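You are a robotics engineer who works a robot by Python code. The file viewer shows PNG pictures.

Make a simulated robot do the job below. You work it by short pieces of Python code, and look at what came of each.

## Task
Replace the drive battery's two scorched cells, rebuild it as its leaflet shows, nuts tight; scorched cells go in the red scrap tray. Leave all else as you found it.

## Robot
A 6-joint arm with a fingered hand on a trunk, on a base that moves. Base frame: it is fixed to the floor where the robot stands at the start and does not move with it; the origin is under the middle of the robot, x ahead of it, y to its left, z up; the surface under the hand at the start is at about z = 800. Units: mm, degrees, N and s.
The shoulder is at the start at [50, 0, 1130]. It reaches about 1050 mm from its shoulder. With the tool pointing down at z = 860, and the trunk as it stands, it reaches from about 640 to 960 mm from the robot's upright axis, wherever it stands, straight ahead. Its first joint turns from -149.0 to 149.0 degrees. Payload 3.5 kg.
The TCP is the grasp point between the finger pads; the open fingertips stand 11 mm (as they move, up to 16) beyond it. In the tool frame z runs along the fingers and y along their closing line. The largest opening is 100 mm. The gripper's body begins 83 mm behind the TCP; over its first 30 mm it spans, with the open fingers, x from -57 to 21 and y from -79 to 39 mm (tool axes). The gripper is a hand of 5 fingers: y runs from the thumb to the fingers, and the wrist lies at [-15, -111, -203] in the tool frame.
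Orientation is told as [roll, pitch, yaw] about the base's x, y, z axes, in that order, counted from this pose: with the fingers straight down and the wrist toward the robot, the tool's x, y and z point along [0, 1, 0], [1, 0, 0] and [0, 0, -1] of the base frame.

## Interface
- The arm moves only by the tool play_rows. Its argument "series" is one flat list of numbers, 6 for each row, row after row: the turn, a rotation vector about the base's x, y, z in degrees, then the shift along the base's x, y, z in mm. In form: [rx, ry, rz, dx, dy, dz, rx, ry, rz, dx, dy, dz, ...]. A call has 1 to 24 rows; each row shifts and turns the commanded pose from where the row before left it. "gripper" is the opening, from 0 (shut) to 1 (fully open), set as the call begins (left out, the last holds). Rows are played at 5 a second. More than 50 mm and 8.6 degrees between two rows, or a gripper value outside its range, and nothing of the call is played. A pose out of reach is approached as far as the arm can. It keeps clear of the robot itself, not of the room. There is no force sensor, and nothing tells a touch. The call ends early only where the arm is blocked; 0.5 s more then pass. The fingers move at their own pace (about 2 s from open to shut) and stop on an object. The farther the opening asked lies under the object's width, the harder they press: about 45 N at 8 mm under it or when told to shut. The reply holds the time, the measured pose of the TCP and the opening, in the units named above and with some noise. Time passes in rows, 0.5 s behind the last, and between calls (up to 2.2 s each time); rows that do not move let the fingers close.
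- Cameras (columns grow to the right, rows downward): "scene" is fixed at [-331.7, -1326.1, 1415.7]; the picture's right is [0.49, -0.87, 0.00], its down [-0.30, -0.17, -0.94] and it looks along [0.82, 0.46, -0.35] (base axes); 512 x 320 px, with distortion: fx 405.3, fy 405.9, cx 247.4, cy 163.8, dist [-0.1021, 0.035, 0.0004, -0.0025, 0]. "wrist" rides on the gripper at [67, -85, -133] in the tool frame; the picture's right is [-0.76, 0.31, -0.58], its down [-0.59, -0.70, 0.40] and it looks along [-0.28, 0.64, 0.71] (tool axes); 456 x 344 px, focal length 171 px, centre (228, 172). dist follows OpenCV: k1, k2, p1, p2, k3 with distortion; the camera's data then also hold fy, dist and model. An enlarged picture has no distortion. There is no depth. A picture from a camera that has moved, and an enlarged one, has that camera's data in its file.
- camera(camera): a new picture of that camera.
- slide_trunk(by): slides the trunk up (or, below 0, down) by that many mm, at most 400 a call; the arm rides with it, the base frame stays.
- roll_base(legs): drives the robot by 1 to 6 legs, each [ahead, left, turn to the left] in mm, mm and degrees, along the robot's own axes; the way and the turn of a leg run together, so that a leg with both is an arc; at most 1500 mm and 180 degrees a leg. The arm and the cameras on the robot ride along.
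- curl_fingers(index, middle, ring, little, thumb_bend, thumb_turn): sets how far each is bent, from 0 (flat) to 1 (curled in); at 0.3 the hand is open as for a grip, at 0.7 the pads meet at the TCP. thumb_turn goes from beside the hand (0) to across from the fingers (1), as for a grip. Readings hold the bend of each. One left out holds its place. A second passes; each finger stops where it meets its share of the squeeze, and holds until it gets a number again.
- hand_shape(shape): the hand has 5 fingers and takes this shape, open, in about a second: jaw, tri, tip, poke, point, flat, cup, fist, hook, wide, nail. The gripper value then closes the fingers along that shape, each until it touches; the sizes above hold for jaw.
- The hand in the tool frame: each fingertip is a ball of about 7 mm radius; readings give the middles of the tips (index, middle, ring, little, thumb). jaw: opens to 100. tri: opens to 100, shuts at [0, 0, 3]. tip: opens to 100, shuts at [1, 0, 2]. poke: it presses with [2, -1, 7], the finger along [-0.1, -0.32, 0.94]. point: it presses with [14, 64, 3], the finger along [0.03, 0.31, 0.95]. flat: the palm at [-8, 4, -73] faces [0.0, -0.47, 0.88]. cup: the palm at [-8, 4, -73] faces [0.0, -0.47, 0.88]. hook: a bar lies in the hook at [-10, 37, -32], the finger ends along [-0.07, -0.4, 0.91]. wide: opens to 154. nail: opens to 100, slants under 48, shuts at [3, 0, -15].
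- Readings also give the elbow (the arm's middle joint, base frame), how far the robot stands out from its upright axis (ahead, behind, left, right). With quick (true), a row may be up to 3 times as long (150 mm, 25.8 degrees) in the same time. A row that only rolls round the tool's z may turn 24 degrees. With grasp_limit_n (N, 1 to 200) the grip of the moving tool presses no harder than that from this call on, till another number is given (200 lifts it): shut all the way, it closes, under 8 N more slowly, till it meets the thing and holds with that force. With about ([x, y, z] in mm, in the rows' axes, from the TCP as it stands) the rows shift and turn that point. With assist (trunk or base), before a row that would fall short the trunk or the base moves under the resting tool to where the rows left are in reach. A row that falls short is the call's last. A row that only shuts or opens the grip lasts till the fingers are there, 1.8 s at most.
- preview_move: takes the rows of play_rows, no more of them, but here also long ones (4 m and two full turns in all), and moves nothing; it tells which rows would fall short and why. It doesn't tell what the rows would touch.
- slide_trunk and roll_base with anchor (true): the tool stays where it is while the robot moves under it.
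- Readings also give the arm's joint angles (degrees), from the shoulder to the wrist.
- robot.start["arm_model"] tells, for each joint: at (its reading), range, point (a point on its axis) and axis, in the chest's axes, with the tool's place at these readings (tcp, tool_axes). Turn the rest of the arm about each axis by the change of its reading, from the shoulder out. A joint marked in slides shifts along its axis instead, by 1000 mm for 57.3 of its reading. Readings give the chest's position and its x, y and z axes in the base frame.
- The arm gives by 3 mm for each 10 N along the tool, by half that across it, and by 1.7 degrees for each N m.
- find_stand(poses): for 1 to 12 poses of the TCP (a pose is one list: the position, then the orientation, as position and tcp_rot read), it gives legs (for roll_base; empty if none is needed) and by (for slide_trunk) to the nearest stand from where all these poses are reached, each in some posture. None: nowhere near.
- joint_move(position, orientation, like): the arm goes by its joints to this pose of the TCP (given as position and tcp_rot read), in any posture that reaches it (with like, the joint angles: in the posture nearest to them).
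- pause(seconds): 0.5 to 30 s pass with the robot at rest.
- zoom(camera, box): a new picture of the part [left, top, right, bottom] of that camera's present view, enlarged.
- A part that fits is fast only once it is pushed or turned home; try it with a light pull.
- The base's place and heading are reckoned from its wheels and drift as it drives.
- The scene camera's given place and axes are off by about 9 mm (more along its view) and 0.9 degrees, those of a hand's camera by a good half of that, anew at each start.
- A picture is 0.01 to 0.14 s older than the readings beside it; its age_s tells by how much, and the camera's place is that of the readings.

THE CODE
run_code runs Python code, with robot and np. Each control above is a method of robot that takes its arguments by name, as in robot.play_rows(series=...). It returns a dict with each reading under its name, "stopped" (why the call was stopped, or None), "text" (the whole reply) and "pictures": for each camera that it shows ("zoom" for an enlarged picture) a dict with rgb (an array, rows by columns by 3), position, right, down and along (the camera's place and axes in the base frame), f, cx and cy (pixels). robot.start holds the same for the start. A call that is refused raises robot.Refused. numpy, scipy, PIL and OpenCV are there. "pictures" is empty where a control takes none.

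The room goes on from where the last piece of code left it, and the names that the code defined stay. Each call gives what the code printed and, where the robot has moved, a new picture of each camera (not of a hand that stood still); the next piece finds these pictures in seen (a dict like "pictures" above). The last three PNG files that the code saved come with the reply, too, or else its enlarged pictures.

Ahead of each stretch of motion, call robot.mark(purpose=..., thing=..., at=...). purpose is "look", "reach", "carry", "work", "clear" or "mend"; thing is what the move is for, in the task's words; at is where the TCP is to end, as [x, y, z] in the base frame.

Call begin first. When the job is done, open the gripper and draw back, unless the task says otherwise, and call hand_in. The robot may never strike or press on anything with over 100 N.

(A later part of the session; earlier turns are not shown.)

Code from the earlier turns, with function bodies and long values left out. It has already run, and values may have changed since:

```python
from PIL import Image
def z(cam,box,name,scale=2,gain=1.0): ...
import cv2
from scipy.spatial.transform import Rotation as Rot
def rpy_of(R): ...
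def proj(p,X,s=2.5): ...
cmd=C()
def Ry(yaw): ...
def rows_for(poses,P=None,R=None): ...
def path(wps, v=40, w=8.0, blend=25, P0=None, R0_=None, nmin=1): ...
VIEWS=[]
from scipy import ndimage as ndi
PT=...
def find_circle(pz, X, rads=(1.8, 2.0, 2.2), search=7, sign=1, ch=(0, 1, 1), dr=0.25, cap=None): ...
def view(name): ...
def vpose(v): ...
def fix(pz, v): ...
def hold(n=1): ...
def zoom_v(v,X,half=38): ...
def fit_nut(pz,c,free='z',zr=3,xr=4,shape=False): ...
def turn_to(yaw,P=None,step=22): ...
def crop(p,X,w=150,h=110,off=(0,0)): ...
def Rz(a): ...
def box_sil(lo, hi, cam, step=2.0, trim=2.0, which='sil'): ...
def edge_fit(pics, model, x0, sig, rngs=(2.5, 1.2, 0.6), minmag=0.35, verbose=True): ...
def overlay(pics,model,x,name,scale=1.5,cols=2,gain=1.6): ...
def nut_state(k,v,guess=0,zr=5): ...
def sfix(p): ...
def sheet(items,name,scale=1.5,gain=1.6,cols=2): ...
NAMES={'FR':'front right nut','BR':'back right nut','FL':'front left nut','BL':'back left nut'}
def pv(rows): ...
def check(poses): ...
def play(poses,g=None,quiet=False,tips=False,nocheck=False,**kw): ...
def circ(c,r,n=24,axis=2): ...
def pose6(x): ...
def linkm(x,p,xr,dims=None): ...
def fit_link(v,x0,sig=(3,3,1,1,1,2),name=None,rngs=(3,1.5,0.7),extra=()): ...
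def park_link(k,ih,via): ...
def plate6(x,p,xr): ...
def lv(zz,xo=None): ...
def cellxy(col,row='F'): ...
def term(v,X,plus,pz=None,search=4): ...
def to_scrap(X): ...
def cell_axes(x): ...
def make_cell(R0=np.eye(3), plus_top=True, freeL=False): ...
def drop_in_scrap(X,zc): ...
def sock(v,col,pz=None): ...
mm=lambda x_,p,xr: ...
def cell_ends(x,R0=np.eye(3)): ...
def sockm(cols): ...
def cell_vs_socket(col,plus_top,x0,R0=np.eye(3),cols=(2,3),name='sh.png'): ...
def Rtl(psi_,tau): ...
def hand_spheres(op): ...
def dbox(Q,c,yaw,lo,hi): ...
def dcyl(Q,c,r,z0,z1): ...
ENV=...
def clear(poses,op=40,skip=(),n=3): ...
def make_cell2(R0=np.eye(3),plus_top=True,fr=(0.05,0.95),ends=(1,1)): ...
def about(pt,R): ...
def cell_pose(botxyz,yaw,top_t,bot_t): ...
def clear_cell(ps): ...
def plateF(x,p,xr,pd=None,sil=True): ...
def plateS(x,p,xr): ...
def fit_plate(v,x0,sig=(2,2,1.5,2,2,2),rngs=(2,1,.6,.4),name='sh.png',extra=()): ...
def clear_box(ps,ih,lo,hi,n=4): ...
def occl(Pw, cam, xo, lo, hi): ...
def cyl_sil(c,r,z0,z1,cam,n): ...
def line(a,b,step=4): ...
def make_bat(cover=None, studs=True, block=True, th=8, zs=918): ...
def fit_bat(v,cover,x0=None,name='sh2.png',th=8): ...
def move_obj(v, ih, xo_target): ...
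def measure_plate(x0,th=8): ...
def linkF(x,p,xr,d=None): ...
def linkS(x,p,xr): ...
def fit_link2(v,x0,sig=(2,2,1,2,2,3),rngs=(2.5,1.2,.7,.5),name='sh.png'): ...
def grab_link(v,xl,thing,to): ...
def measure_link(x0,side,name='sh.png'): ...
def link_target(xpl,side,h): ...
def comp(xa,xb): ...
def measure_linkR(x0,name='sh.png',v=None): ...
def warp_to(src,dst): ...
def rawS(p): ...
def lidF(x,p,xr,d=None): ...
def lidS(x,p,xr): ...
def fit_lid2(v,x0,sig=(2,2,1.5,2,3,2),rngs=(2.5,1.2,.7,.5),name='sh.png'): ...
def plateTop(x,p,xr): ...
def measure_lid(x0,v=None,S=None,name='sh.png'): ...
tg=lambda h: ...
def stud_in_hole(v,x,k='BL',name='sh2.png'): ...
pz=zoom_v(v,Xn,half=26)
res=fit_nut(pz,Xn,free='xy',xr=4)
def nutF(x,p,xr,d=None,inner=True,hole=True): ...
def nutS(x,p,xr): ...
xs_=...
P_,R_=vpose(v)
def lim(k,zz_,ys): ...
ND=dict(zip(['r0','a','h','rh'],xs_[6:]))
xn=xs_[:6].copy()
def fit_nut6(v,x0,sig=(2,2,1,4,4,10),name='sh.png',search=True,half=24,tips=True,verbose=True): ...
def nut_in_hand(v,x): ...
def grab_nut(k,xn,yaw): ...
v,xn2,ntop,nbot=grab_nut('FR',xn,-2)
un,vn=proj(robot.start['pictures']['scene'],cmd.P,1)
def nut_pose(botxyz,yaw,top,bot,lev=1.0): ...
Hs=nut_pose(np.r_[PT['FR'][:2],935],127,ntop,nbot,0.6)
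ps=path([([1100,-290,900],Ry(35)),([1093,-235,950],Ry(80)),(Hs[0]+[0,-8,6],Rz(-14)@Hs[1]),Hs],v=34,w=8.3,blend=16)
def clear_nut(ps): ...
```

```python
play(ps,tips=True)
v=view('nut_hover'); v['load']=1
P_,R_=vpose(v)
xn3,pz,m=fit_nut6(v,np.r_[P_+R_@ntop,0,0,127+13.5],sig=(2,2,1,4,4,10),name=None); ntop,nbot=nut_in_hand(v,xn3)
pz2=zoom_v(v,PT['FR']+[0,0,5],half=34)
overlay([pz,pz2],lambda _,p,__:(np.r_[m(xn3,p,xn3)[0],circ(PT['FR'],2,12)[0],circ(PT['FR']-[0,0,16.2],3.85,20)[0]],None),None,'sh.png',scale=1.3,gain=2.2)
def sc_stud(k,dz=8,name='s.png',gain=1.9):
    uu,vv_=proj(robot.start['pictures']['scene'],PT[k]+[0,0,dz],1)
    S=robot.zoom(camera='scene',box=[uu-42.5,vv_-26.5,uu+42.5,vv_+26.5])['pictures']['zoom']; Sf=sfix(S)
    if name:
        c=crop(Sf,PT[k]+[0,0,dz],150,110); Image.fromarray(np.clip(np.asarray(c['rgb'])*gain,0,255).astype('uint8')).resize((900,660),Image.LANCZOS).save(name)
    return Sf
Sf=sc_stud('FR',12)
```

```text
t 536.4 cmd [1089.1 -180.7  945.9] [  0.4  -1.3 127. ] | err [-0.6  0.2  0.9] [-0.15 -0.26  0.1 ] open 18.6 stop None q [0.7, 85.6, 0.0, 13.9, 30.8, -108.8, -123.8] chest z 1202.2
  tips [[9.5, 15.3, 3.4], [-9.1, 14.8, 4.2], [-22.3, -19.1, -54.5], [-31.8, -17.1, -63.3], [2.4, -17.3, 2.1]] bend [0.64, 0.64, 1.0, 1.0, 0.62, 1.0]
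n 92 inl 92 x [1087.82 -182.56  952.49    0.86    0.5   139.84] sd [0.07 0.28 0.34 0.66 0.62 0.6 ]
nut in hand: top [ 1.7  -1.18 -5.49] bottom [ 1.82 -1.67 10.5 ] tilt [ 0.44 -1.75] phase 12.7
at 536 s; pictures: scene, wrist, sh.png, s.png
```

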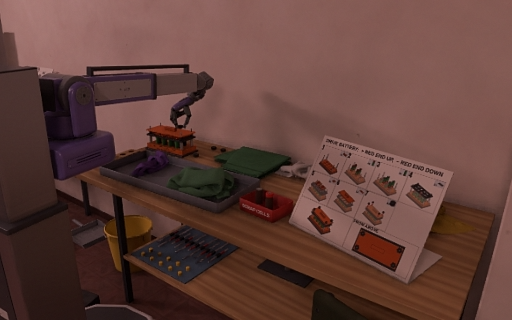

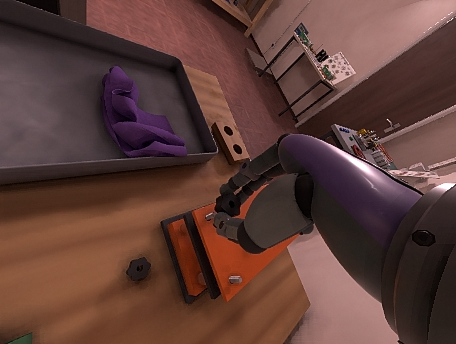

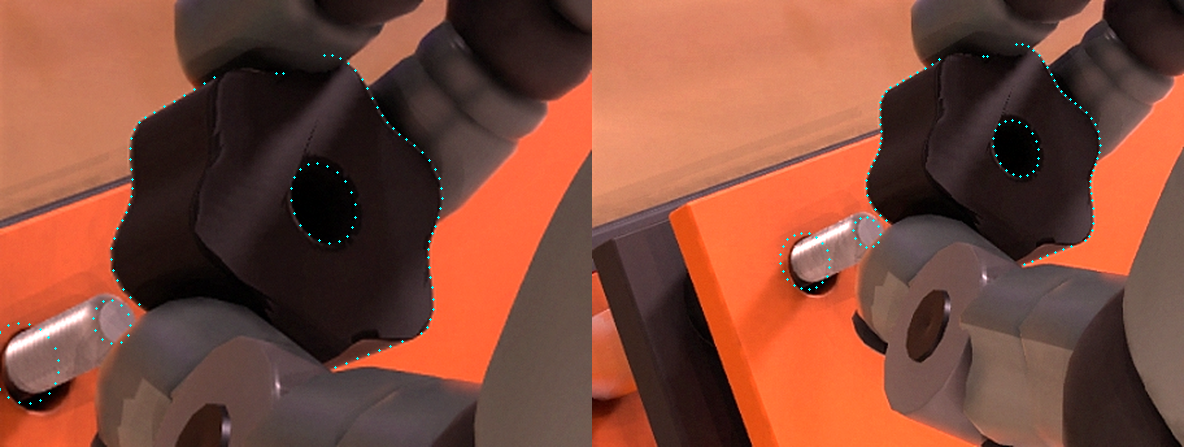

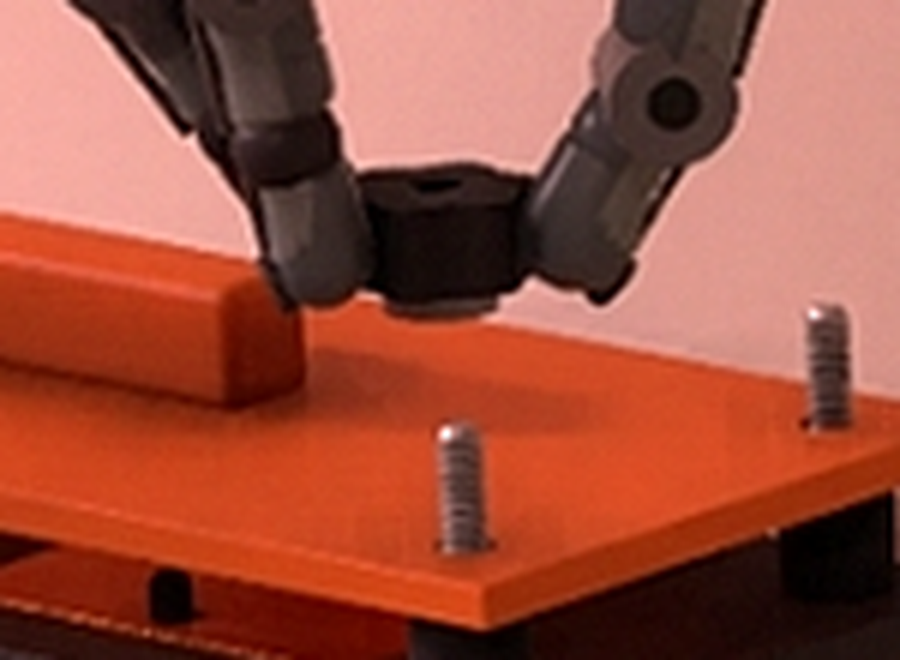

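```python
SG={'FR':(-36,-100),'BR':(36,-100),'FL':(-36,100),'BL':(36,100)}
def hand_hides(v,P,cam,op=22,nut=None):
    P_,R_=vpose(v); S_=hand_spheres(op)[:-2]; C_=S_[:,:3]@R_.T+P_; rad=S_[:,3]+1.5
    TP=np.array(v['rd']['fingertips'])[[0,1,4]]@R_.T+P_; C_=np.r_[C_,TP]; rad=np.r_[rad,[8,8,8.5]]
    if nut is not None: C_=np.r_[C_,[nut[:3]-[0,0,3],nut[:3]-[0,0,9]]]; rad=np.r_[rad,[13.5,13.5]]
    d=P-cam; L=np.linalg.norm(d,axis=1); d=d/L[:,None]; hid=np.zeros(len(P),bool)
    for c,r_ in zip(C_,rad):
        s=d@(c-cam); hid|=(np.linalg.norm(cam+d*s[:,None]-c,axis=1)<r_)&(s<L)&(s>20)
    return hid
LIDX=np.array([1131.6,-83.8,901.7,0,0,-3.35])
def lidN(x,p,xr):
    R,t=pose6(xr); cam=R.T@(p['position']-t); P,T=box_sil([-50,-115,-5.85],[50,115,0],cam,step=1.8); L=[(P,T)]
    for k,(sx,sy) in SG.items():
        P,T=circ([sx,sy,0],3.85,24); d=(cam-[sx,sy,0])*[1,1,0]; d/=np.linalg.norm(d); kk=(P-[sx,sy,0])@d>0.3; L.append((P[kk],T[kk]))
    P,T=box_sil([-7.7,-34.7,0],[7.7,34.7,15.7],cam,step=3) if False else (np.zeros((0,3)),np.zeros((0,3)))
    P=np.concatenate([l[0] for l in L]); T=np.concatenate([l[1] for l in L]); R,t=pose6(x); return P@R.T+t,T@R.T
def fit_lidN(v,k,nut=None,op=22,verbose=False):
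    sx,sy=SG[k]; pf=fix(v['pic'],v); R,t=pose6(LIDX)
    def m(x,p,xr):
        P,T=lidN(x,p,xr); Pr,_=lidN(xr,p,xr); kk=~hand_hides(v,Pr,p['position'],op,nut); return P[kk],T[kk]
    spots=[([sx*1.15,sy*1.05,0],26),([-sx*1.15,sy*1.05,0],26),([0,sy*1.15,0],30),([sx*1.38,sy*0.55,0],34),([-sx*1.38,sy*0.55,0],34),([sx*1.15,-sy*1.05,0],22)]; pics=[]
    for q,h in spots:
        X=t+R@np.array(q,float); uv=proj(pf,X,1)
        if 15<uv[0]<441 and 15<uv[1]<329 and (X-pf['position'])@pf['along']>30 and not hand_hides(v,np.array([X,X+[12,0,0],X-[12,0,0],X+[0,12,0],X-[0,12,0]]),pf['position'],op,nut).all(): pics.append(zoom_v(v,X,half=h))
    x,sd=edge_fit(pics,m,LIDX,[1.5,1.5,1,.25,.25,.3],rngs=(2.5,1.2,.6,.4),minmag=0.25,verbose=verbose)
    return x,pics,m
def studM(x,p,xr):
    c=np.array(xr[:2]); P,T=cyl_sil(c,2.85,xr[2]-14,xr[2]-2,p['position'],14); P2,T2=circ(np.r_[c,xr[2]],2.0,20)
    return np.r_[P,P2]+(np.array(x[:3])-xr[:3]),np.r_[T,T2]
STL={}
def fit_stud(v,k,xl,nut):
    R,t=pose6(xl); X=t+R@np.r_[SG[k],16.3]; pz=zoom_v(v,X-[0,0,6],half=14)
    def m(x,p,xr):
        P,T=studM(x,p,xr); Pr,_=studM(xr,p,xr); return P,T
    c,rr,sc=find_circle(pz,X,rads=(1.9,2.0,2.1),search=1.5,ch=(0,1,1))
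    x,sd=edge_fit([pz],m,X,[1,1,.05],rngs=(1.2,.7,.4,.25),minmag=0.2,verbose=False)
    STL[k]=R.T@(x-t); print('stud',x,'circle',c,round(sc,1),'in lid frame',STL[k]-np.r_[SG[k],0]); return x,pz
xl_,pics,ml=fit_lidN(v,'FR',xn3,verbose=True); xst,pzs_=fit_stud(v,'FR',xl_,xn3)
overlay(pics+[pzs_],lambda _,p,__:(np.r_[ml(xl_,p,xl_)[0],studM(xst,p,xst)[0]],None),None,'sh.png',scale=0.9,cols=3,gain=1.6)
R,t=pose6(xn3); print('need',xst-(t-R[:,2]*16))
```

```text
n 164 inl 162 x [1131.34  -82.96  902.01   -0.09   -0.11   -2.83] sd [0.16 0.09 0.39 0.2  0.17 0.09]
stud [1089.39 -181.56  918.4 ] circle [1089.16 -181.53  918.4 ] 5.4 in lid frame [-1.   -0.58 16.3 ]
need [  1.62   1.27 -18.09]
at 536 s; pictures: sh.png
```

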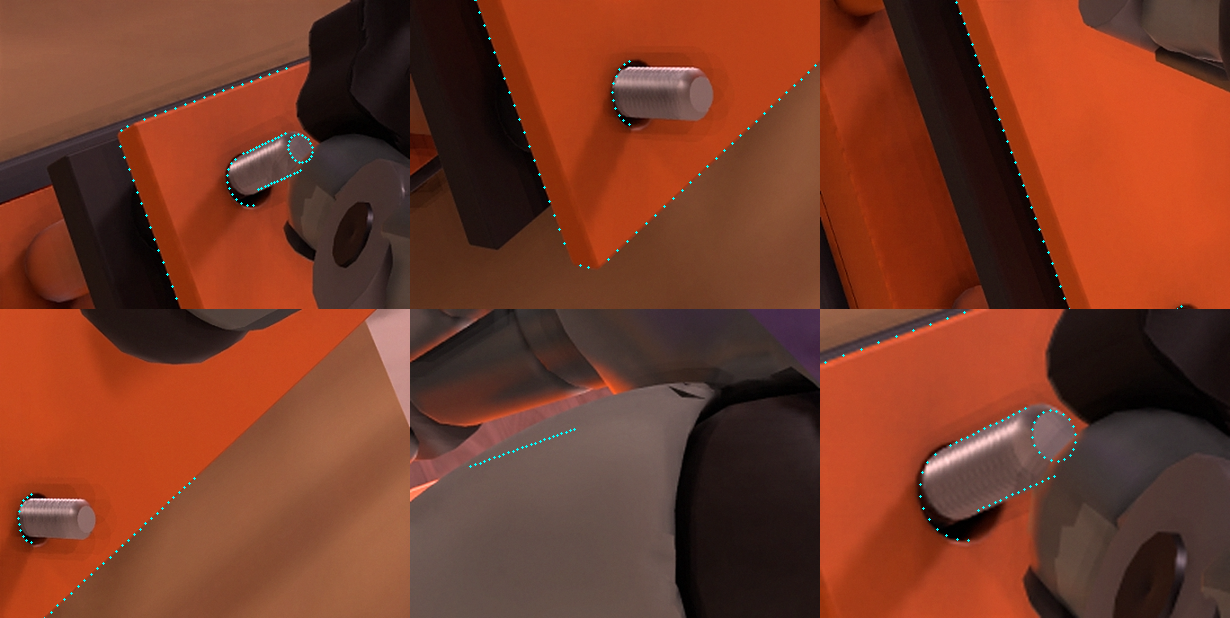

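```python
def hubM(x,p,xr):
    # x: centre of the hub's underside, radius
    c=np.array(xr[:2]); d=p['position'][:2]-c; ph=np.arctan2(d[1],d[0]); a=np.linspace(ph-1.45,ph+1.45,25)
    e=np.stack([np.cos(a),np.sin(a),0*a],-1); T=np.stack([-np.sin(a),np.cos(a),0*a],-1); P=e*x[3]
    Ps,Ts=cyl_sil(np.zeros(2),1.0,0.3,1.6,np.r_[d,0],6); Ps=Ps*[x[3],x[3],1]
    return np.r_[P,Ps]+np.array(x[:3]),np.r_[T,Ts]
def studS(x,p,xr):
    c=np.array(xr[:2]); P,T=cyl_sil(c,2.85,xr[2]-13,xr[2]-2,p['position'],20); d=p['position'][:2]-c; ph=np.arctan2(d[1],d[0]); a=np.linspace(ph+np.pi-0.8,ph+np.pi+0.8,7)
    return np.r_[P,np.r_[c,xr[2]]+2.1*np.stack([np.cos(a),np.sin(a),0*a],-1)]+(np.array(x[:3])-xr[:3]),np.r_[T,np.stack([-np.sin(a),np.cos(a),0*a],-1)]
SST={}
def scene_frame(Sf,X):
    d=X-Sf['position']; d[2]=0; d/=np.linalg.norm(d); return d,np.array([d[1],-d[0],0])
def scene_stud(k,Sf):
    d,l=scene_frame(Sf,PT[k]); m=lambda x,p,xr:studS(PT[k]+l*x[0]+[0,0,x[1]],p,PT[k]+l*xr[0]+[0,0,xr[1]])
    x,sd=edge_fit([Sf],m,[0,0],[2,2],rngs=(2,1.5),minmag=0.2,verbose=False); SST[k]=PT[k]+l*x[0]+[0,0,x[1]]; print('scene stud',x,sd); return SST[k]
def scene_hub(k,Sf,off,name='s.png',r0=7.6,sr=0.5):
    # off: expected hub underside relative to the stud's tip
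    d,l=scene_frame(Sf,PT[k]); X0=SST[k]+d*(off@d); f=lambda x:np.r_[X0+l*x[0]+[0,0,x[1]],x[2]]
    m=lambda x,p,xr:hubM(f(x),p,f(xr)); x,sd=edge_fit([Sf],m,[off@l,off[2],r0],[2,2,sr],rngs=(2,1.5,1),minmag=0.2,verbose=False)
    print('scene: hub lateral',round(x[0],2),'height',round(x[1],2),'r',round(x[2],2),'| wrist lateral',round(off@l,2),'height',round(off[2],2))
    if name: overlay([crop(Sf,X0+[0,0,x[1]/2],110,80)],lambda _,p,__:(np.r_[m(x,p,x)[0],studS(SST[k],p,SST[k])[0]],None),None,name,scale=8,gain=1.9)
    return x,d,l
scene_stud('FR',Sf); R,t=pose6(xn3); xh,d_,l_=scene_hub('FR',Sf,t-R[:,2]*16-xst)
```

```text
scene stud [-0.53 -0.03] [0.04 0.11]
scene: hub lateral 0.19 height 17.14 r 8.73 | wrist lateral -0.03 height 18.09
at 536 s; pictures: s.png
```

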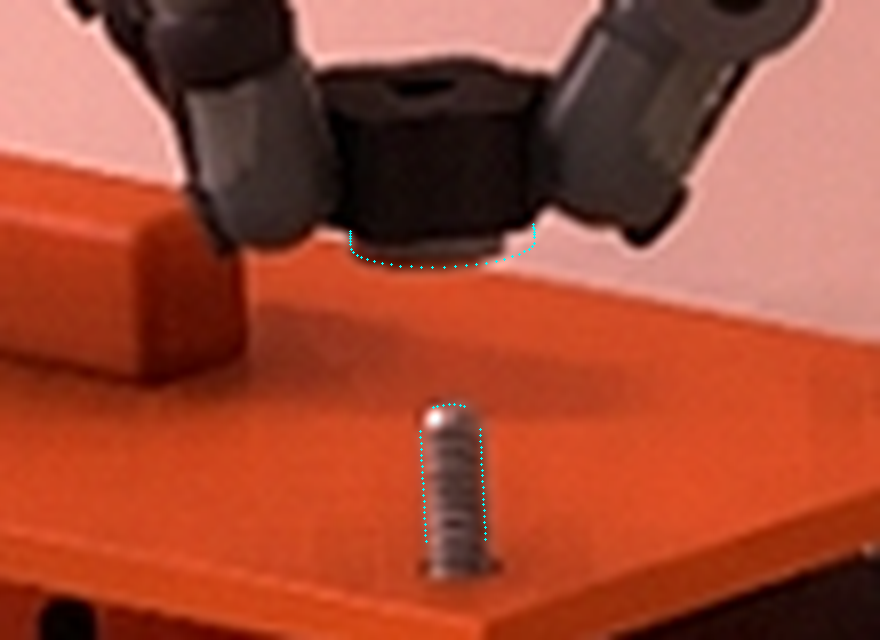

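```python
def hubM(x,p,xr):
    c=np.array(xr[:2]); d=p['position'][:2]-c; ph=np.arctan2(d[1],d[0]); a=np.linspace(ph-1.5,ph+1.5,31)
    e=np.stack([np.cos(a),np.sin(a),0*a],-1); T=np.stack([-np.sin(a),np.cos(a),0*a],-1); P=e*x[3]
    Ps,Ts=cyl_sil(np.zeros(2),1.0,0.2,1.0,np.r_[d,0],5); Ps=Ps*[x[3],x[3],1]
    return np.r_[P,Ps]+np.array(x[:3]),np.r_[T,Ts]
def scene_hub(k,Sf,off,name='s.png',r0=7.45):
    d,l=scene_frame(Sf,PT[k]); X0=SST[k]+d*(off@d); f=lambda x:np.r_[X0+l*x[0]+[0,0,x[1]],r0]
    g=np.asarray(Sf['rgb']).astype(float)[...,0]; g=np.log(ndi.gaussian_filter(g,0.5)+8)
    def sc(x):
        P,T=hubM(f(x),Sf,f(x)); uv=proj(Sf,P,1); t=proj(Sf,P+T*0.1,1)-uv; n=np.stack([t[:,1],-t[:,0]],-1); n/=np.linalg.norm(n,axis=1)[:,None]
        c=proj(Sf,f(x)[:3]+[0,0,2],1); n*=np.sign(((uv-c)*n).sum(1))[:,None]
        s=lambda q:ndi.map_coordinates(g,[q[:,1],q[:,0]],order=1); return np.sqrt(np.clip(s(uv+0.6*n)-s(uv-0.6*n),0,None)).mean()
    G=[(sc([a,b]),a,b) for a in np.arange(-2.5,2.51,.1)+off@l for b in np.arange(-2.5,2.51,.1)+off[2]]; best=max(G); x=np.array(best[1:])
    print('scene: hub lateral',round(x[0],2),'height',round(x[1],2),'score',round(best[0],2),'| wrist lateral',round(off@l,2),'height',round(off[2],2))
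    if name: overlay([crop(Sf,X0+[0,0,x[1]/2],110,80)],lambda _,p,__:(np.r_[hubM(f(x),p,f(x))[0],studS(SST[k],p,SST[k])[0]],None),None,name,scale=8,gain=1.9)
    return x,d,l
xh,d_,l_=scene_hub('FR',Sf,t-R[:,2]*16-xst)
for zt in (-5.0,-4.5,-4.0,-3.5):
    x_,_,_=fit_nut6(v,np.r_[P_+R_@np.r_[ntop[:2]+np.array([-67,85])/133*(zt-ntop[2]),zt],xn3[3:]],sig=(2,2,.03,3,3,10),name=None,search=False,verbose=False)
    R,t=pose6(x_); o=t-R[:,2]*16-xst; print(zt,x_,'off',o,'lat',o@l_)
```

```text
scene: hub lateral -1.23 height 16.99 score 0.71 | wrist lateral -0.03 height 18.09
-5.0 [1087.8  -182.17  952.      0.58    0.43  139.55] off [-1.6  -0.81 17.6 ] lat -0.3789690735602796
-4.5 [1087.77 -181.77  951.51    0.29    0.28  139.38] off [-1.61 -0.32 17.11] lat -0.7633814107913557
-4.0 [1087.77 -181.38  951.02    0.07    0.07  139.19] off [-1.61  0.16 16.62] lat -1.1381379544953982
-3.5 [1087.75 -180.95  950.52   -0.05    0.07  138.83] off [-1.61  0.61 16.12] lat -1.489125247144329
at 536 s; pictures: s.png
```

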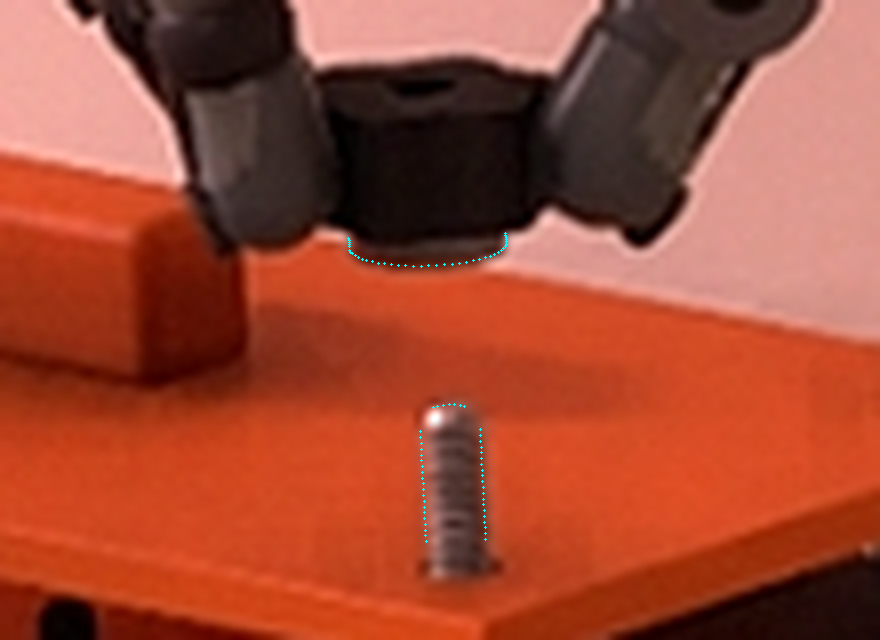

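```python
def nut_vs_stud(k,xguess,zt=-4.1,v=None,name='sh.png'):
    if v is None: v=view('nut_m'); v['load']=1
    P_,R_=vpose(v); top=NH['top'].copy(); top[:2]+=np.array([-67,85])/133*(zt-top[2]); top[2]=zt
    x,pz,m=fit_nut6(v,np.r_[P_+R_@top,0,0,xguess],sig=(2,2,.1,3,3,10),name=None,search=False,verbose=False); NH['top'],NH['bot']=nut_in_hand(v,x)
    xl,pics,ml=fit_lidN(v,k,x); R,t=pose6(xl); st=t+R@STL[k]; Rn,tn=pose6(x); off=tn-Rn[:,2]*16-st
    print('nut tilt',x[3:5],'phi',round(x[5]%60,1),'lid z',round(xl[2],2),'hub underside vs stud tip',off)
    Sf=sc_stud(k,4,name=None); xh,d,l=scene_hub(k,Sf,off)
    if name: overlay([pz]+pics[:1],lambda _,p,__:(np.r_[m(x,p,x)[0],ml(xl,p,xl)[0]],None),None,name,scale=1.1,gain=2.2)
    return v,x,off,xh,l
NH=dict(top=ntop.copy(),bot=nbot.copy())
play([(cmd.P+[1.5,0,-7],cmd.R),(cmd.P+[1.6,0,-12.5],cmd.R),(cmd.P+[1.6,0,-14.6],cmd.R)])
v,xn4,off,xh,l_=nut_vs_stud('FR',139.2)
```

```text
t 537.2 cmd [1090.7 -180.7  931.3] [  0.4  -1.3 127. ] | err [ 0.2 -0.8 -0.9] [-0.07 -0.2   0.  ] open 17.4 stop None q [0.7, 84.4, 0.0, 14.0, 30.6, -107.7, -124.3] chest z 1202.2
nut in hand: top [ 1.04 -0.36 -4.16] bottom [ 0.9  -0.71 11.83] tilt [-0.48 -1.25] phase 10.9
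nut tilt [-0.14  0.18] phi 17.9 lid z 901.33 hub underside vs stud tip [-0.01 -0.2   1.25]
scene: hub lateral -0.45 height 3.35 score 0.59 | wrist lateral 0.15 height 1.25
at 537 s; pictures: scene, wrist, s.png, sh.png
```

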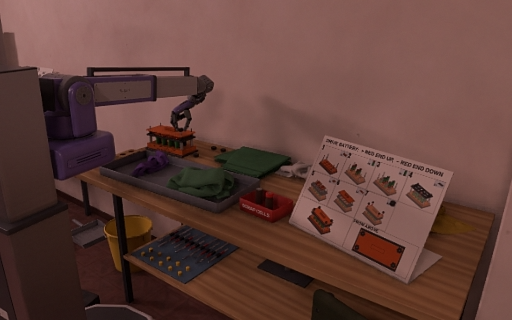

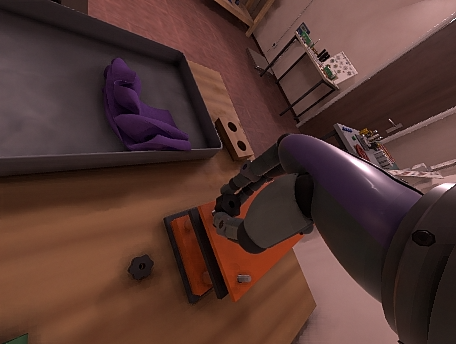

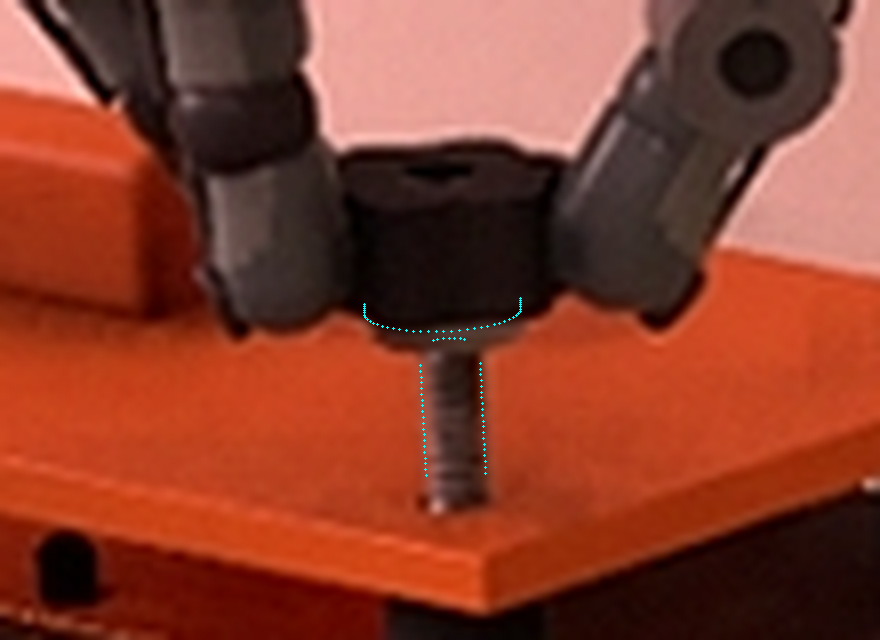

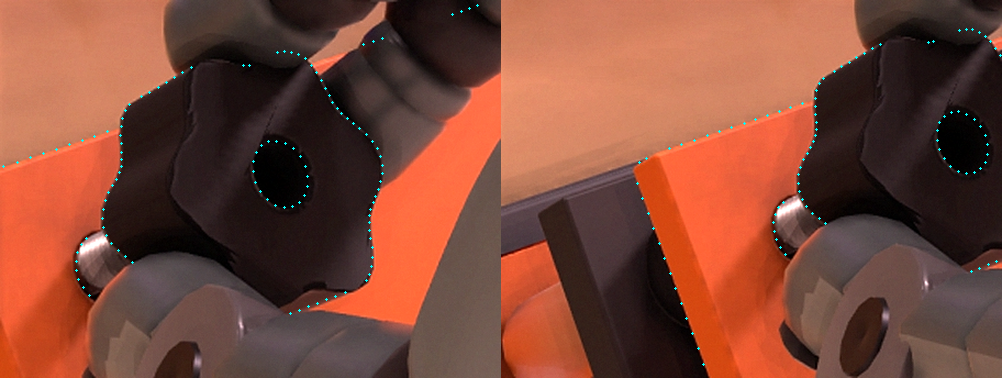

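```python
play([(cmd.P+[0,0.1,-d],cmd.R) for d in (1.5,3.5,6)],tips=True)
v,xn5,off,xh,l_=nut_vs_stud('FR',138)
```

```text
t 538.3 cmd [1090.7 -180.6  925.3] [  0.4  -1.3 127. ] | err [0.9 0.7 0.7] [-0.15 -0.26  0.  ] open 17.4 stop None q [0.7, 84.0, 0.0, 14.1, 30.5, -107.4, -124.5] chest z 1202.2
  tips [[7.9, 15.1, 4.1], [-9.1, 14.8, 4.2], [-22.3, -19.1, -54.5], [-31.8, -17.1, -63.3], [0.9, -17.5, 3.0]] bend [0.64, 0.64, 1.0, 1.0, 0.62, 1.0]
nut in hand: top [ 0.63 -0.54 -4.17] bottom [ 0.62 -0.96 11.83] tilt [-0.05 -1.5 ] phase 12.0
nut tilt [0.33 0.4 ] phi 19.2 lid z 901.83 hub underside vs stud tip [ 0.39 -0.22 -4.26]
scene: hub lateral -0.68 height -2.26 score 0.56 | wrist lateral 0.42 height -4.26
at 538 s; pictures: scene, wrist, s.png, sh.png
```

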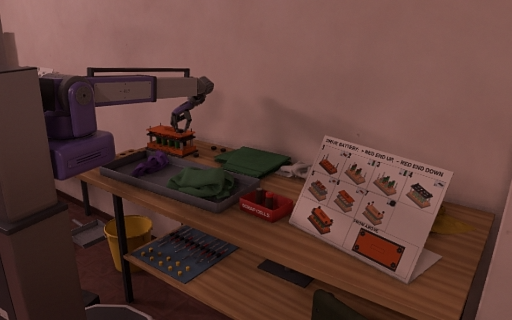

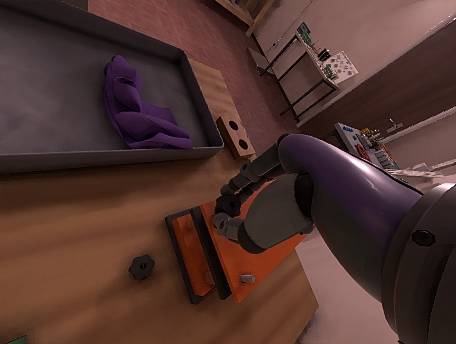

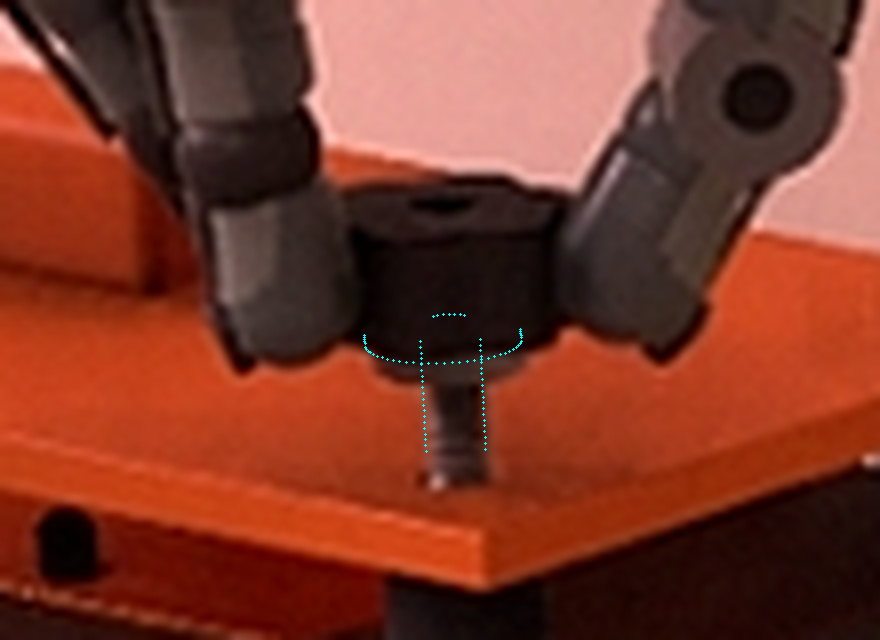

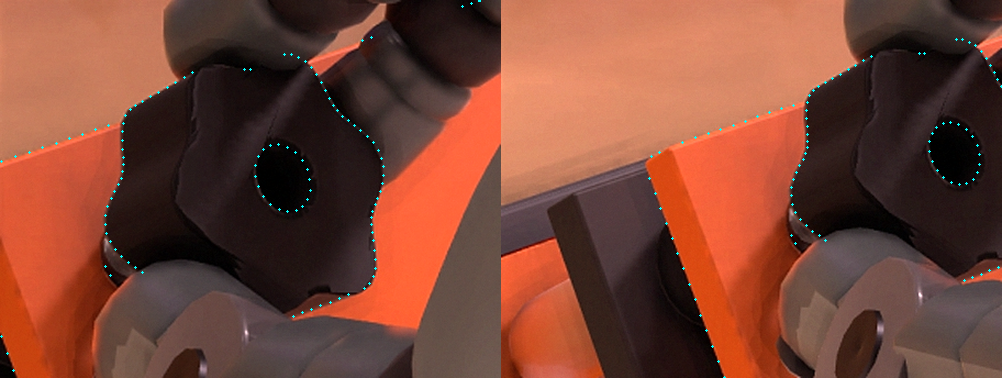

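```python
robot.mark(purpose='work',thing='front right nut, screwed on',at=[1089.6,-181.4,914])
P0=cmd.P.copy(); Pe=np.array([1089.9,-181.2,916.7]); R0_c=cmd.R.copy(); rv=Rot.from_matrix(Ry(127)@R0_c.T).as_rotvec()
play([(P0+(Pe-P0)*f,Rot.from_rotvec(rv*f).as_matrix()@R0_c) for f in (0.3,0.65,0.9,1.0)],tips=True)
v,xn6,off,xh,l_=nut_vs_stud('FR',138,name=None)
ps=[(cmd.P.copy(),Rz(-10)@cmd.R)]; Rk=cmd.R; cmd.R=ps[-1][1]; ps+=turn_to(-113,None,step=23.5); cmd.R=Rk
print(len(ps))
play(ps,tips=True)
v=view('FRt1'); v['load']=1
pz,rise,phi=nut_state('FR',v,3.0,zr=3); sheet([(pz,[])],'sh.png',scale=1.6,gain=2.2)
Sf=sc_stud('FR',0)
```

```text
t 539.2 cmd [1089.9 -181.2  916.7] [  0.   0. 127.] | err [-1.6  0.8  1.5] [ 0.04  0.28 -0.1 ] open 18.2 stop None q [0.6, 83.5, 0.0, 13.9, 29.8, -106.2, -125.0] chest z 1202.3
  tips [[9.5, 13.4, 2.7], [-8.6, 13.6, 3.7], [-22.3, -19.1, -54.5], [-31.8, -17.1, -63.3], [-0.1, -17.7, 1.9]] bend [0.65, 0.64, 1.0, 1.0, 0.61, 1.0]
nut in hand: top [-0.27 -0.8  -4.16] bottom [-0.33 -0.69 11.84] tilt [-0.22  0.4 ] phase 16.3
nut tilt [-0.21 -0.51] phi 23.3 lid z 901.55 hub underside vs stud tip [  0.29  -0.26 -11.95]
scene: hub lateral -0.31 height -9.45 score 0.56 | wrist lateral 0.39 height -11.95
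12
t 542.0 cmd [1089.9 -181.2  916.7] [   0.    0. -113.] | err [-1.4  1.2  1. ] [ 0.11 -0.26  0.3 ] open 17.4 stop None q [-15.2, 83.3, 0.0, 12.3, -29.5, -105.6, 125.6] chest z 1202.3
  tips [[8.2, 15.1, 4.3], [-8.3, 16.1, 3.4], [-22.3, -19.1, -54.5], [-31.8, -17.1, -63.3], [2.1, -16.7, 3.4]] bend [0.63, 0.64, 1.0, 1.0, 0.62, 1.0]
FR off [2.99 0.89] rise 6.18 expected 5.0 phi 47.7 score 0.39
at 542 s; pictures: scene, wrist, sh.png, s.png
```

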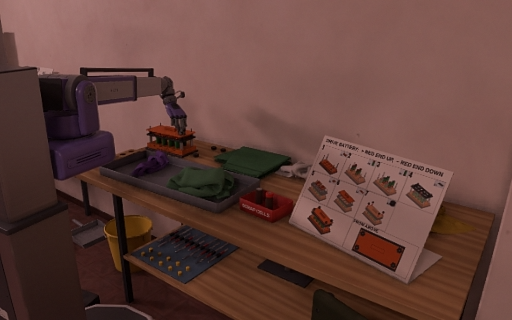

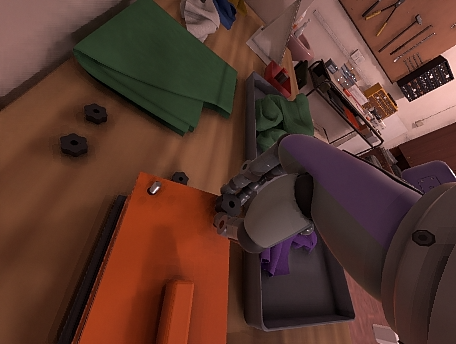

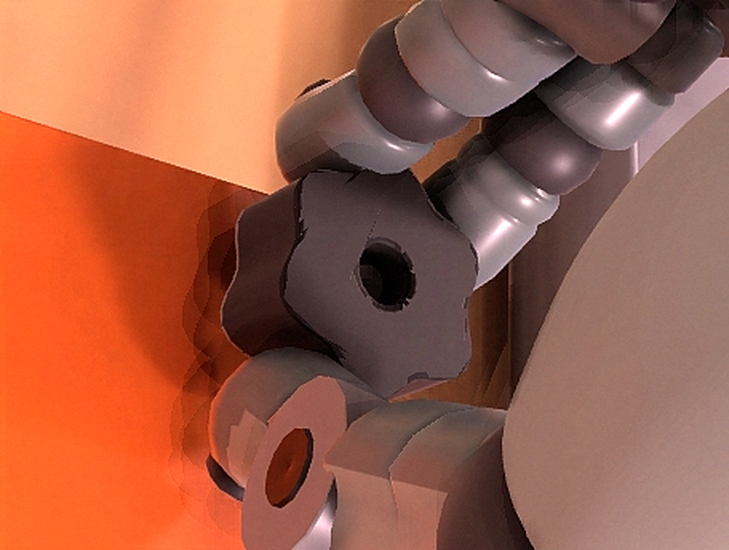

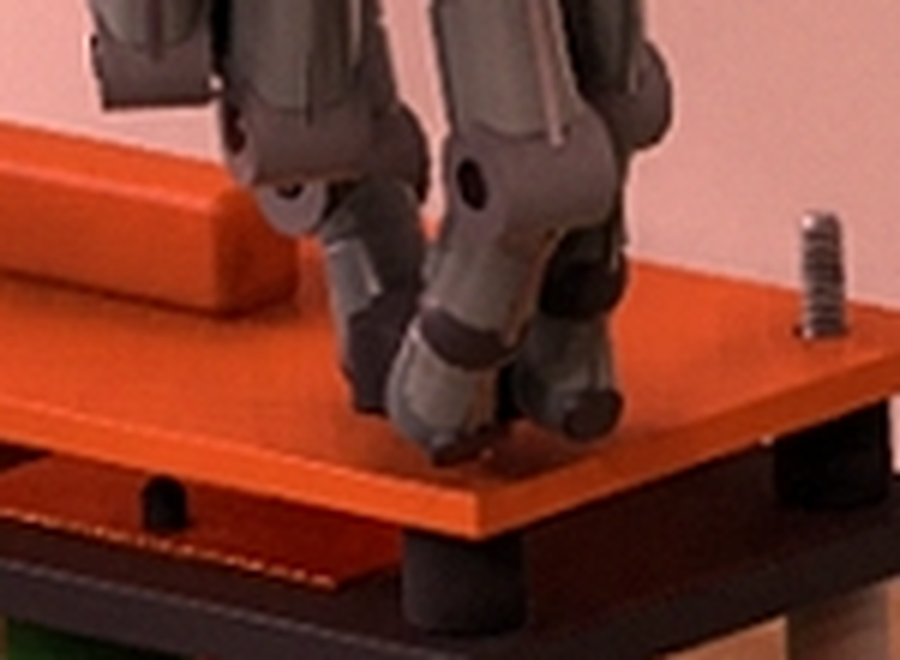

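```python
def nut_depth(k,v,guess,phi0=None,name='sh.png',ret_pic=False):
    # height of the nut's top over the stud's tip, from the tip's disc seen inside the bore
    X0=PT[k]+[0,0,guess]; pz=zoom_v(v,X0-[0,0,4],half=24); res=fit_nut(pz,X0,free='xy',xr=3)
    x,_,m=fit_nut6(v,np.r_[res[0],0,0,res[1]],sig=(1,1,.03,.15,.15,5),name=None,search=False,verbose=False)
    ph=zoom_v(v,x[:3],half=10); img=np.asarray(ph['rgb']).astype(float).mean(2)
    hm_=lambda xx,p,xr:circ(np.r_[xx[:2],x[2]],xx[2],40)
    xh,_=edge_fit([ph],hm_,[x[0],x[1],ND['rh']],[.15,.15,.1],rngs=(.3,.2),minmag=0.1,verbose=False)
    c=np.r_[(x[:2]+xh[:2])/2,x[2]]; cam=ph['position']; g=ndi.gaussian_filter(np.log(img+6),1.0)
    th=np.linspace(0,2*np.pi,72,endpoint=False); e=np.stack([np.cos(th),np.sin(th),0*th],-1); vd=(cam-c)*[1,1,0]; vd/=np.linalg.norm(vd); sd_=np.array([-vd[1],vd[0],0])
    s=lambda Q:ndi.map_coordinates(g,proj(ph,Q,1)[:,::-1].T,order=1); out=[]
    for dz in np.arange(-0.8,5.2,0.04):
        for lt in (-0.2,-0.1,0,0.1,0.2):
            C_=c+sd_*lt-[0,0,dz]; Q=C_+e*2.0; up=cam+(Q-cam)*((c[2]-cam[2])/(Q[:,2]-cam[2]))[:,None]; vis=(np.linalg.norm((up-c)[:,:2],axis=1)<ND['rh']-0.25)|(dz<0.1)
            if vis.sum()<14: continue
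            d=(s(C_+e*1.85)-s(C_+e*2.15))[vis]; out.append((np.sqrt(np.abs(d)).sum()/np.sqrt(vis.sum())*(0.5+0.5*abs(np.sign(d).mean())),dz,lt))
    b=max(out); print(k,'top over tip',round(b[1],2),'(side',b[2],'score',round(b[0],2),') phi',round(x[5]%60,1),'centre',c.round(2))
    if name:
        a=np.asarray(ph['rgb']).astype(float); q=dict(ph); q['rgb']=np.clip(255*(a/max(40,np.percentile(a,97)))**0.7,0,255)
        overlay([pz,q],lambda _,p,__:(np.r_[m(x,p,x)[0],circ(c+sd_*b[2]-[0,0,b[1]],2.0,24)[0]],None),None,name,scale=1.2,gain=1.3)
    return b[1],x[5]%60,c
dep,phi,c=nut_depth('FR',v,3.6)
```

```text
FR top over tip -0.32 (side 0.2 score 2.48 ) phi 35.8 centre [1090.35 -183.26  921.61]
at 542 s; pictures: sh.png
```

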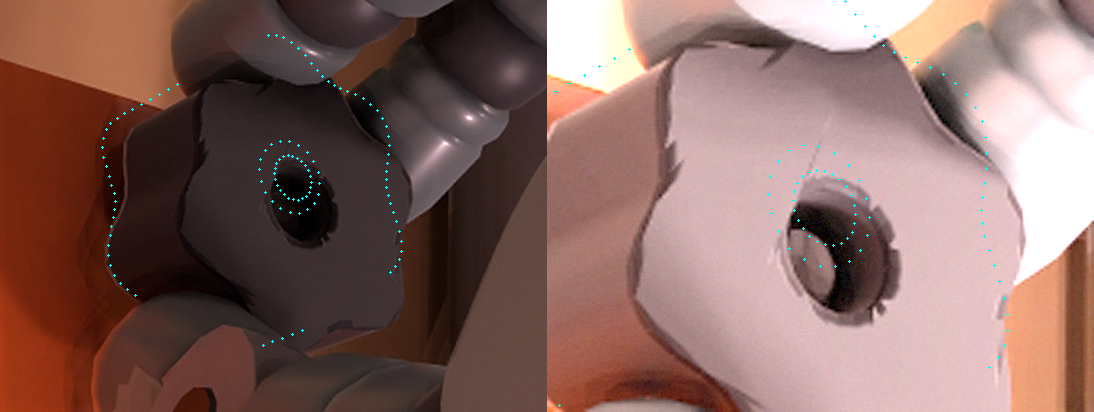

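```python
def nut_coarse(v,pz,X0,xr_=2.6):
    a=np.log(np.asarray(pz['rgb']).astype(float)+8); G=[ndi.gaussian_filter(a[...,c],2.0) for c in range(3)]
    gx=np.stack([np.gradient(g,axis=1) for g in G],-1); gy=np.stack([np.gradient(g,axis=0) for g in G],-1); best=(-1,)
    H,W=a.shape[:2]; offs=np.array([[dx,dy,0] for dx in np.arange(-xr_,xr_+.01,.4) for dy in np.arange(-xr_,xr_+.01,.4)])
    duv=proj(pz,X0+offs,1)-proj(pz,X0,1)
    for phi in range(0,60,3):
        x=np.r_[X0,0,0,phi]; P,T=nutF(x,pz,x); uv=proj(pz,P,1); t=proj(pz,P+T*0.1,1)-uv; t/=np.linalg.norm(t,axis=1)[:,None]
        q=np.rint(uv[None]+duv[:,None]).astype(int); q[...,0]=np.clip(q[...,0],0,W-1); q[...,1]=np.clip(q[...,1],0,H-1)
        GX=gx[q[...,1],q[...,0]]; GY=gy[q[...,1],q[...,0]]
        n_=np.linalg.norm(GX*t[None,:,1,None]-GY*t[None,:,0,None],axis=-1); t_=np.linalg.norm(GX*t[None,:,0,None]+GY*t[None,:,1,None],axis=-1)
        s=np.sqrt(np.clip(n_-1.5*t_,0,None)).mean(1); j=np.argmax(s)
        if s[j]>best[0]: best=(s[j],X0+offs[j],phi)
    return best
def nut_depth(k,v,guess,name='sh.png',items=None):
    X0=PT[k]+[0,0,guess]; pz=zoom_v(v,X0-[0,0,4],half=24); b0=nut_coarse(v,pz,X0)
    x,_,m=fit_nut6(v,np.r_[b0[1],0,0,b0[2]],sig=(1,1,.03,.15,.15,5),name=None,search=False,verbose=False)
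    ph=zoom_v(v,x[:3],half=10); img=np.asarray(ph['rgb']).astype(float).mean(2)
    c=x[:3].copy(); cam=ph['position']; g=ndi.gaussian_filter(np.log(img+6),1.0)
    th=np.linspace(0,2*np.pi,72,endpoint=False); e=np.stack([np.cos(th),np.sin(th),0*th],-1); vd=(cam-c)*[1,1,0]; vd/=np.linalg.norm(vd); sd_=np.array([-vd[1],vd[0],0])
    s=lambda Q:ndi.map_coordinates(g,proj(ph,Q,1)[:,::-1].T,order=1); out=[]
    for dz in np.arange(max(-0.8,guess-1.6),guess+1.6,0.04):
        for lt in (-0.3,-0.2,-0.1,0,0.1,0.2,0.3):
            C_=c+sd_*lt-[0,0,dz]; Q=C_+e*2.0; up=cam+(Q-cam)*((c[2]-cam[2])/(Q[:,2]-cam[2]))[:,None]; vis=(np.linalg.norm((up-c)[:,:2],axis=1)<ND['rh']-0.25)|(dz<0.1)
            if vis.sum()<14: continue
            d=(s(C_+e*1.85)-s(C_+e*2.15))[vis]; out.append((np.sqrt(np.abs(d)).mean()*(0.5+0.5*abs(np.sign(d).mean())),dz,lt))
    b=max(out); print(k,'top over tip',round(b[1],2),'(side',b[2],'score',round(b[0],2),') phi',round(x[5]%60,1),'centre',c.round(2),'coarse',round(b0[0],3))
    a=np.asarray(ph['rgb']).astype(float); q=dict(ph); q['rgb']=np.clip(255*(a/max(40,np.percentile(a,97)))**0.7,0,255)/1.5
    pts_=lambda p:np.r_[m(x,p,x)[0],circ(c+sd_*b[2]-[0,0,b[1]],2.0,24)[0]]
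    if name: overlay([pz,q],lambda _,p,__:(pts_(p),None),None,name,scale=1.2,gain=1.6)
    if items is not None: items+=[(pz,[tuple(u_) for u_ in proj(pz,pts_(pz)[::4],1)]),(q,[tuple(u_) for u_ in proj(q,pts_(q)[-24::3],1)])]
    return b[1],x[5]%60,c
dep,phi,c=nut_depth('FR',v,3.6)
```

```text
FR top over tip 3.16 (side 0 score 1.13 ) phi 21.0 centre [1089.17 -181.04  921.62] coarse 0.265
at 542 s; pictures: sh.png
```

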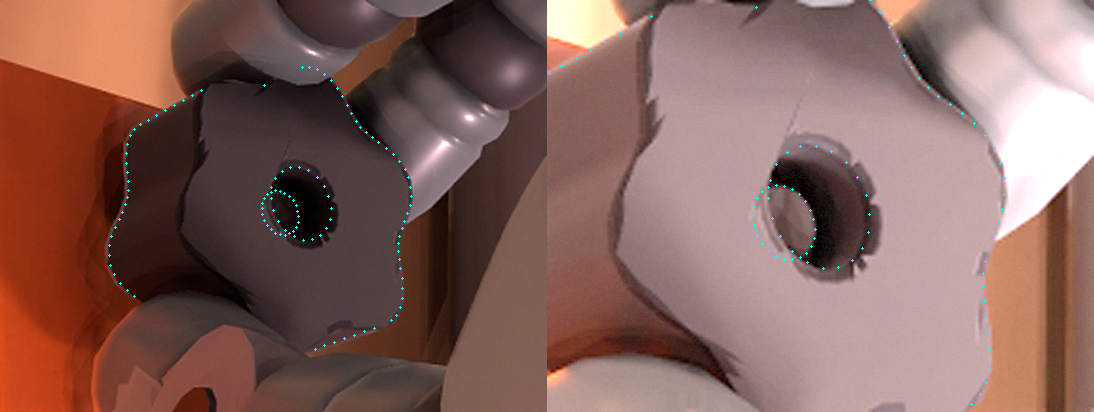

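```python
YR={'FR':(127,-113),'BR':(127,-113),'FL':(141,-99),'BL':(106,-74)}
XY={'FR':np.array([1089.8,-181.6])}
DONE={'FR':240}; DEP={'FR':[3.16]}
def screw(k,dep,force=18,y_hi=None,y_lo=None,items=None,holds=1,step=23.5,measure=True):
    hi,lo=YR[k]; hi=hi if y_hi is None else y_hi; lo=lo if y_lo is None else y_lo
    P=np.r_[XY[k],918+dep-4.0-0.6]
    play(hold(1)+turn_to(hi,P,step=23.5),g=0.36,quiet=True)
    play(hold(holds)+turn_to(lo,None,step=step),g=0,grasp_limit_n=force,quiet=True)
    DONE[k]+=hi-lo; r=cmd.r
    print('  tips',[r['fingertips'][i] for i in(0,1,4)],'err',(np.array(r['position'])-cmd.P).round(1),'yaw',r['tcp_rot'][2],'turned',DONE[k])
    if not measure: return None
    v=view(k+'t'); v['load']=1
    d,phi,c=nut_depth(k,v,max(dep-(hi-lo)/360,-0.2),name=None,items=items); DEP[k].append(d); return d
items=[]; dep=3.25
for i in range(3):
    d=screw('FR',dep,items=items); dep=(dep-0.667+d)/2
    assert abs(d-dep)<0.3
sheet(items,'sh.png',scale=0.85,gain=1.6,cols=2)
```

```text
tips [[10.7, 13.7, 3.7], [-10.2, 14.1, 4.1], [0.4, -17.0, 3.0]] err [ 0.   0.2 -0.6] yaw -112.8 turned 480
FR top over tip 2.46 (side 0.1 score 1.17 ) phi 25.6 centre [1089.32 -181.47  920.6 ] coarse 0.247
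  tips [[10.0, 14.0, 3.7], [-8.2, 14.4, 3.7], [0.1, -17.2, 2.1]] err [-0.6 -0.6 -0.1] yaw -113.2 turned 720
FR top over tip 1.9 (side 0.2 score 1.32 ) phi 28.2 centre [1089.37 -182.45  919.88] coarse 0.253
  tips [[9.4, 16.5, 3.9], [-9.1, 15.4, 2.9], [-0.2, -17.1, 1.6]] err [-0.4  1.6 -0.2] yaw -113.0 turned 960
FR top over tip 1.53 (side 0.2 score 1.4 ) phi 59.1 centre [1089.22 -181.16  919.23] coarse 0.225
at 565 s; pictures: scene, wrist, sh.png
```

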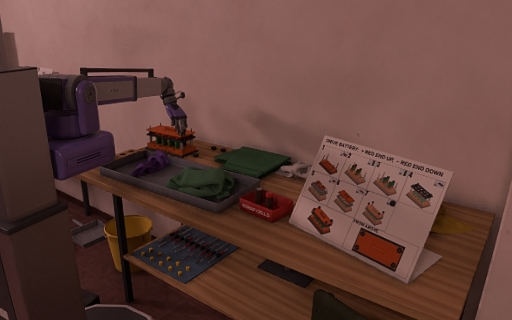

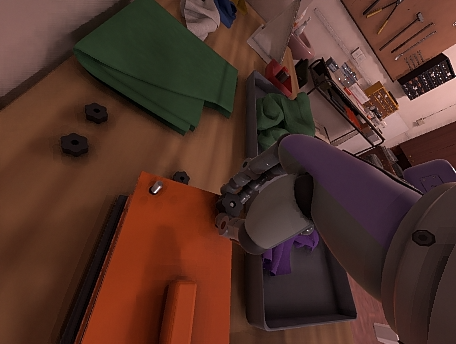

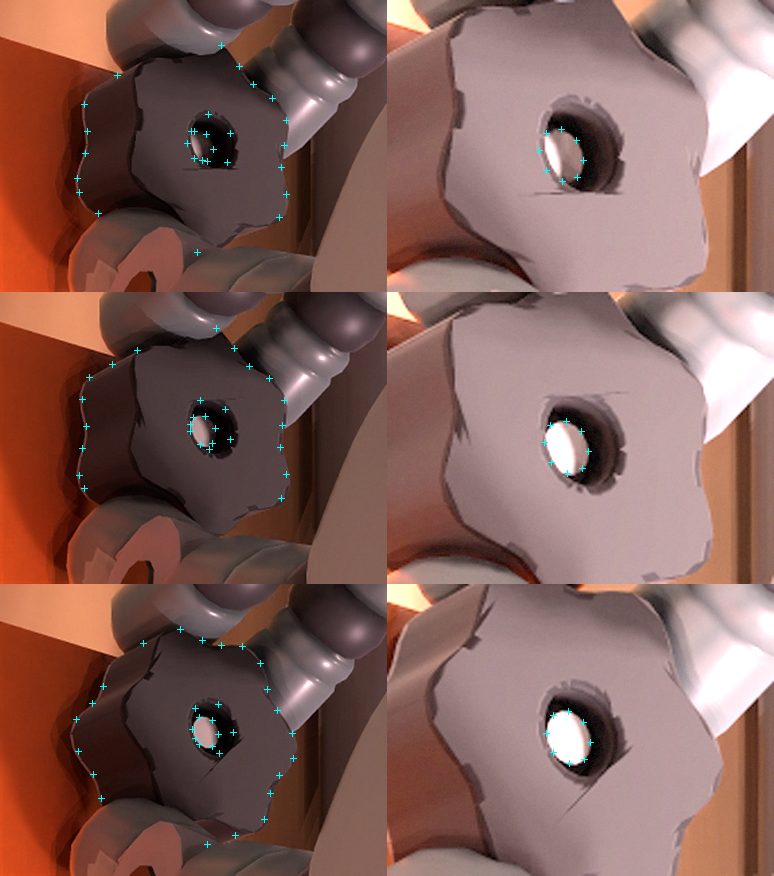

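```python
def topdown(p,c,half=13,n=300):
    g=np.linspace(half,-half,n); X,Y=np.meshgrid(g,g,indexing='ij'); Q=np.stack([c[0]+X,c[1]+Y,0*X+c[2]],-1); uv=proj(p,Q,1)
    return cv2.remap(np.asarray(p['rgb']).astype('float32'),uv[...,0].astype('float32'),uv[...,1].astype('float32'),cv2.INTER_CUBIC)
cs=[[1089.32,-181.47,920.6],[1089.37,-182.45,919.88],[1089.22,-181.16,919.23]]
ims=[topdown(items[2*i+1][0],cs[i])*1.5 for i in range(3)]
Image.fromarray(np.clip(np.concatenate(ims,1),0,255).astype('uint8')).resize((1350,450),Image.LANCZOS).save('td.png')
Sf=sc_stud('FR',-6)
for vv_ in VIEWS[:12]: print(vv_['name'],list(vv_.get('z',{}).keys()),vv_['P'].round(0))
```

```text
arrive ['FR', 'BR'] [1142. -306. 1066.]
half ['FR', 'BR'] [1110. -225. 1000.]
overFR ['FR', 'BR'] [1094. -187.  940.]
atFR ['FR', 'BR'] [1090. -183.  914.]
gripFR ['FR', 'BR'] [1090. -183.  914.]
FR90 ['FR', 'FL', 'BL', 'BR'] [1090. -183.  914.]
FR180 ['FR', 'FL', 'BL', 'BR'] [1090. -183.  914.]
FRback1 ['FR', 'BR'] [1090. -183.  914.]
FRs2 [] [1090. -182.  916.]
FRs [] [1090. -182.  917.]
FRs [] [1090. -182.  918.]
FRs [] [1090. -182.  918.]
at 565 s; pictures: td.png, s.png
```

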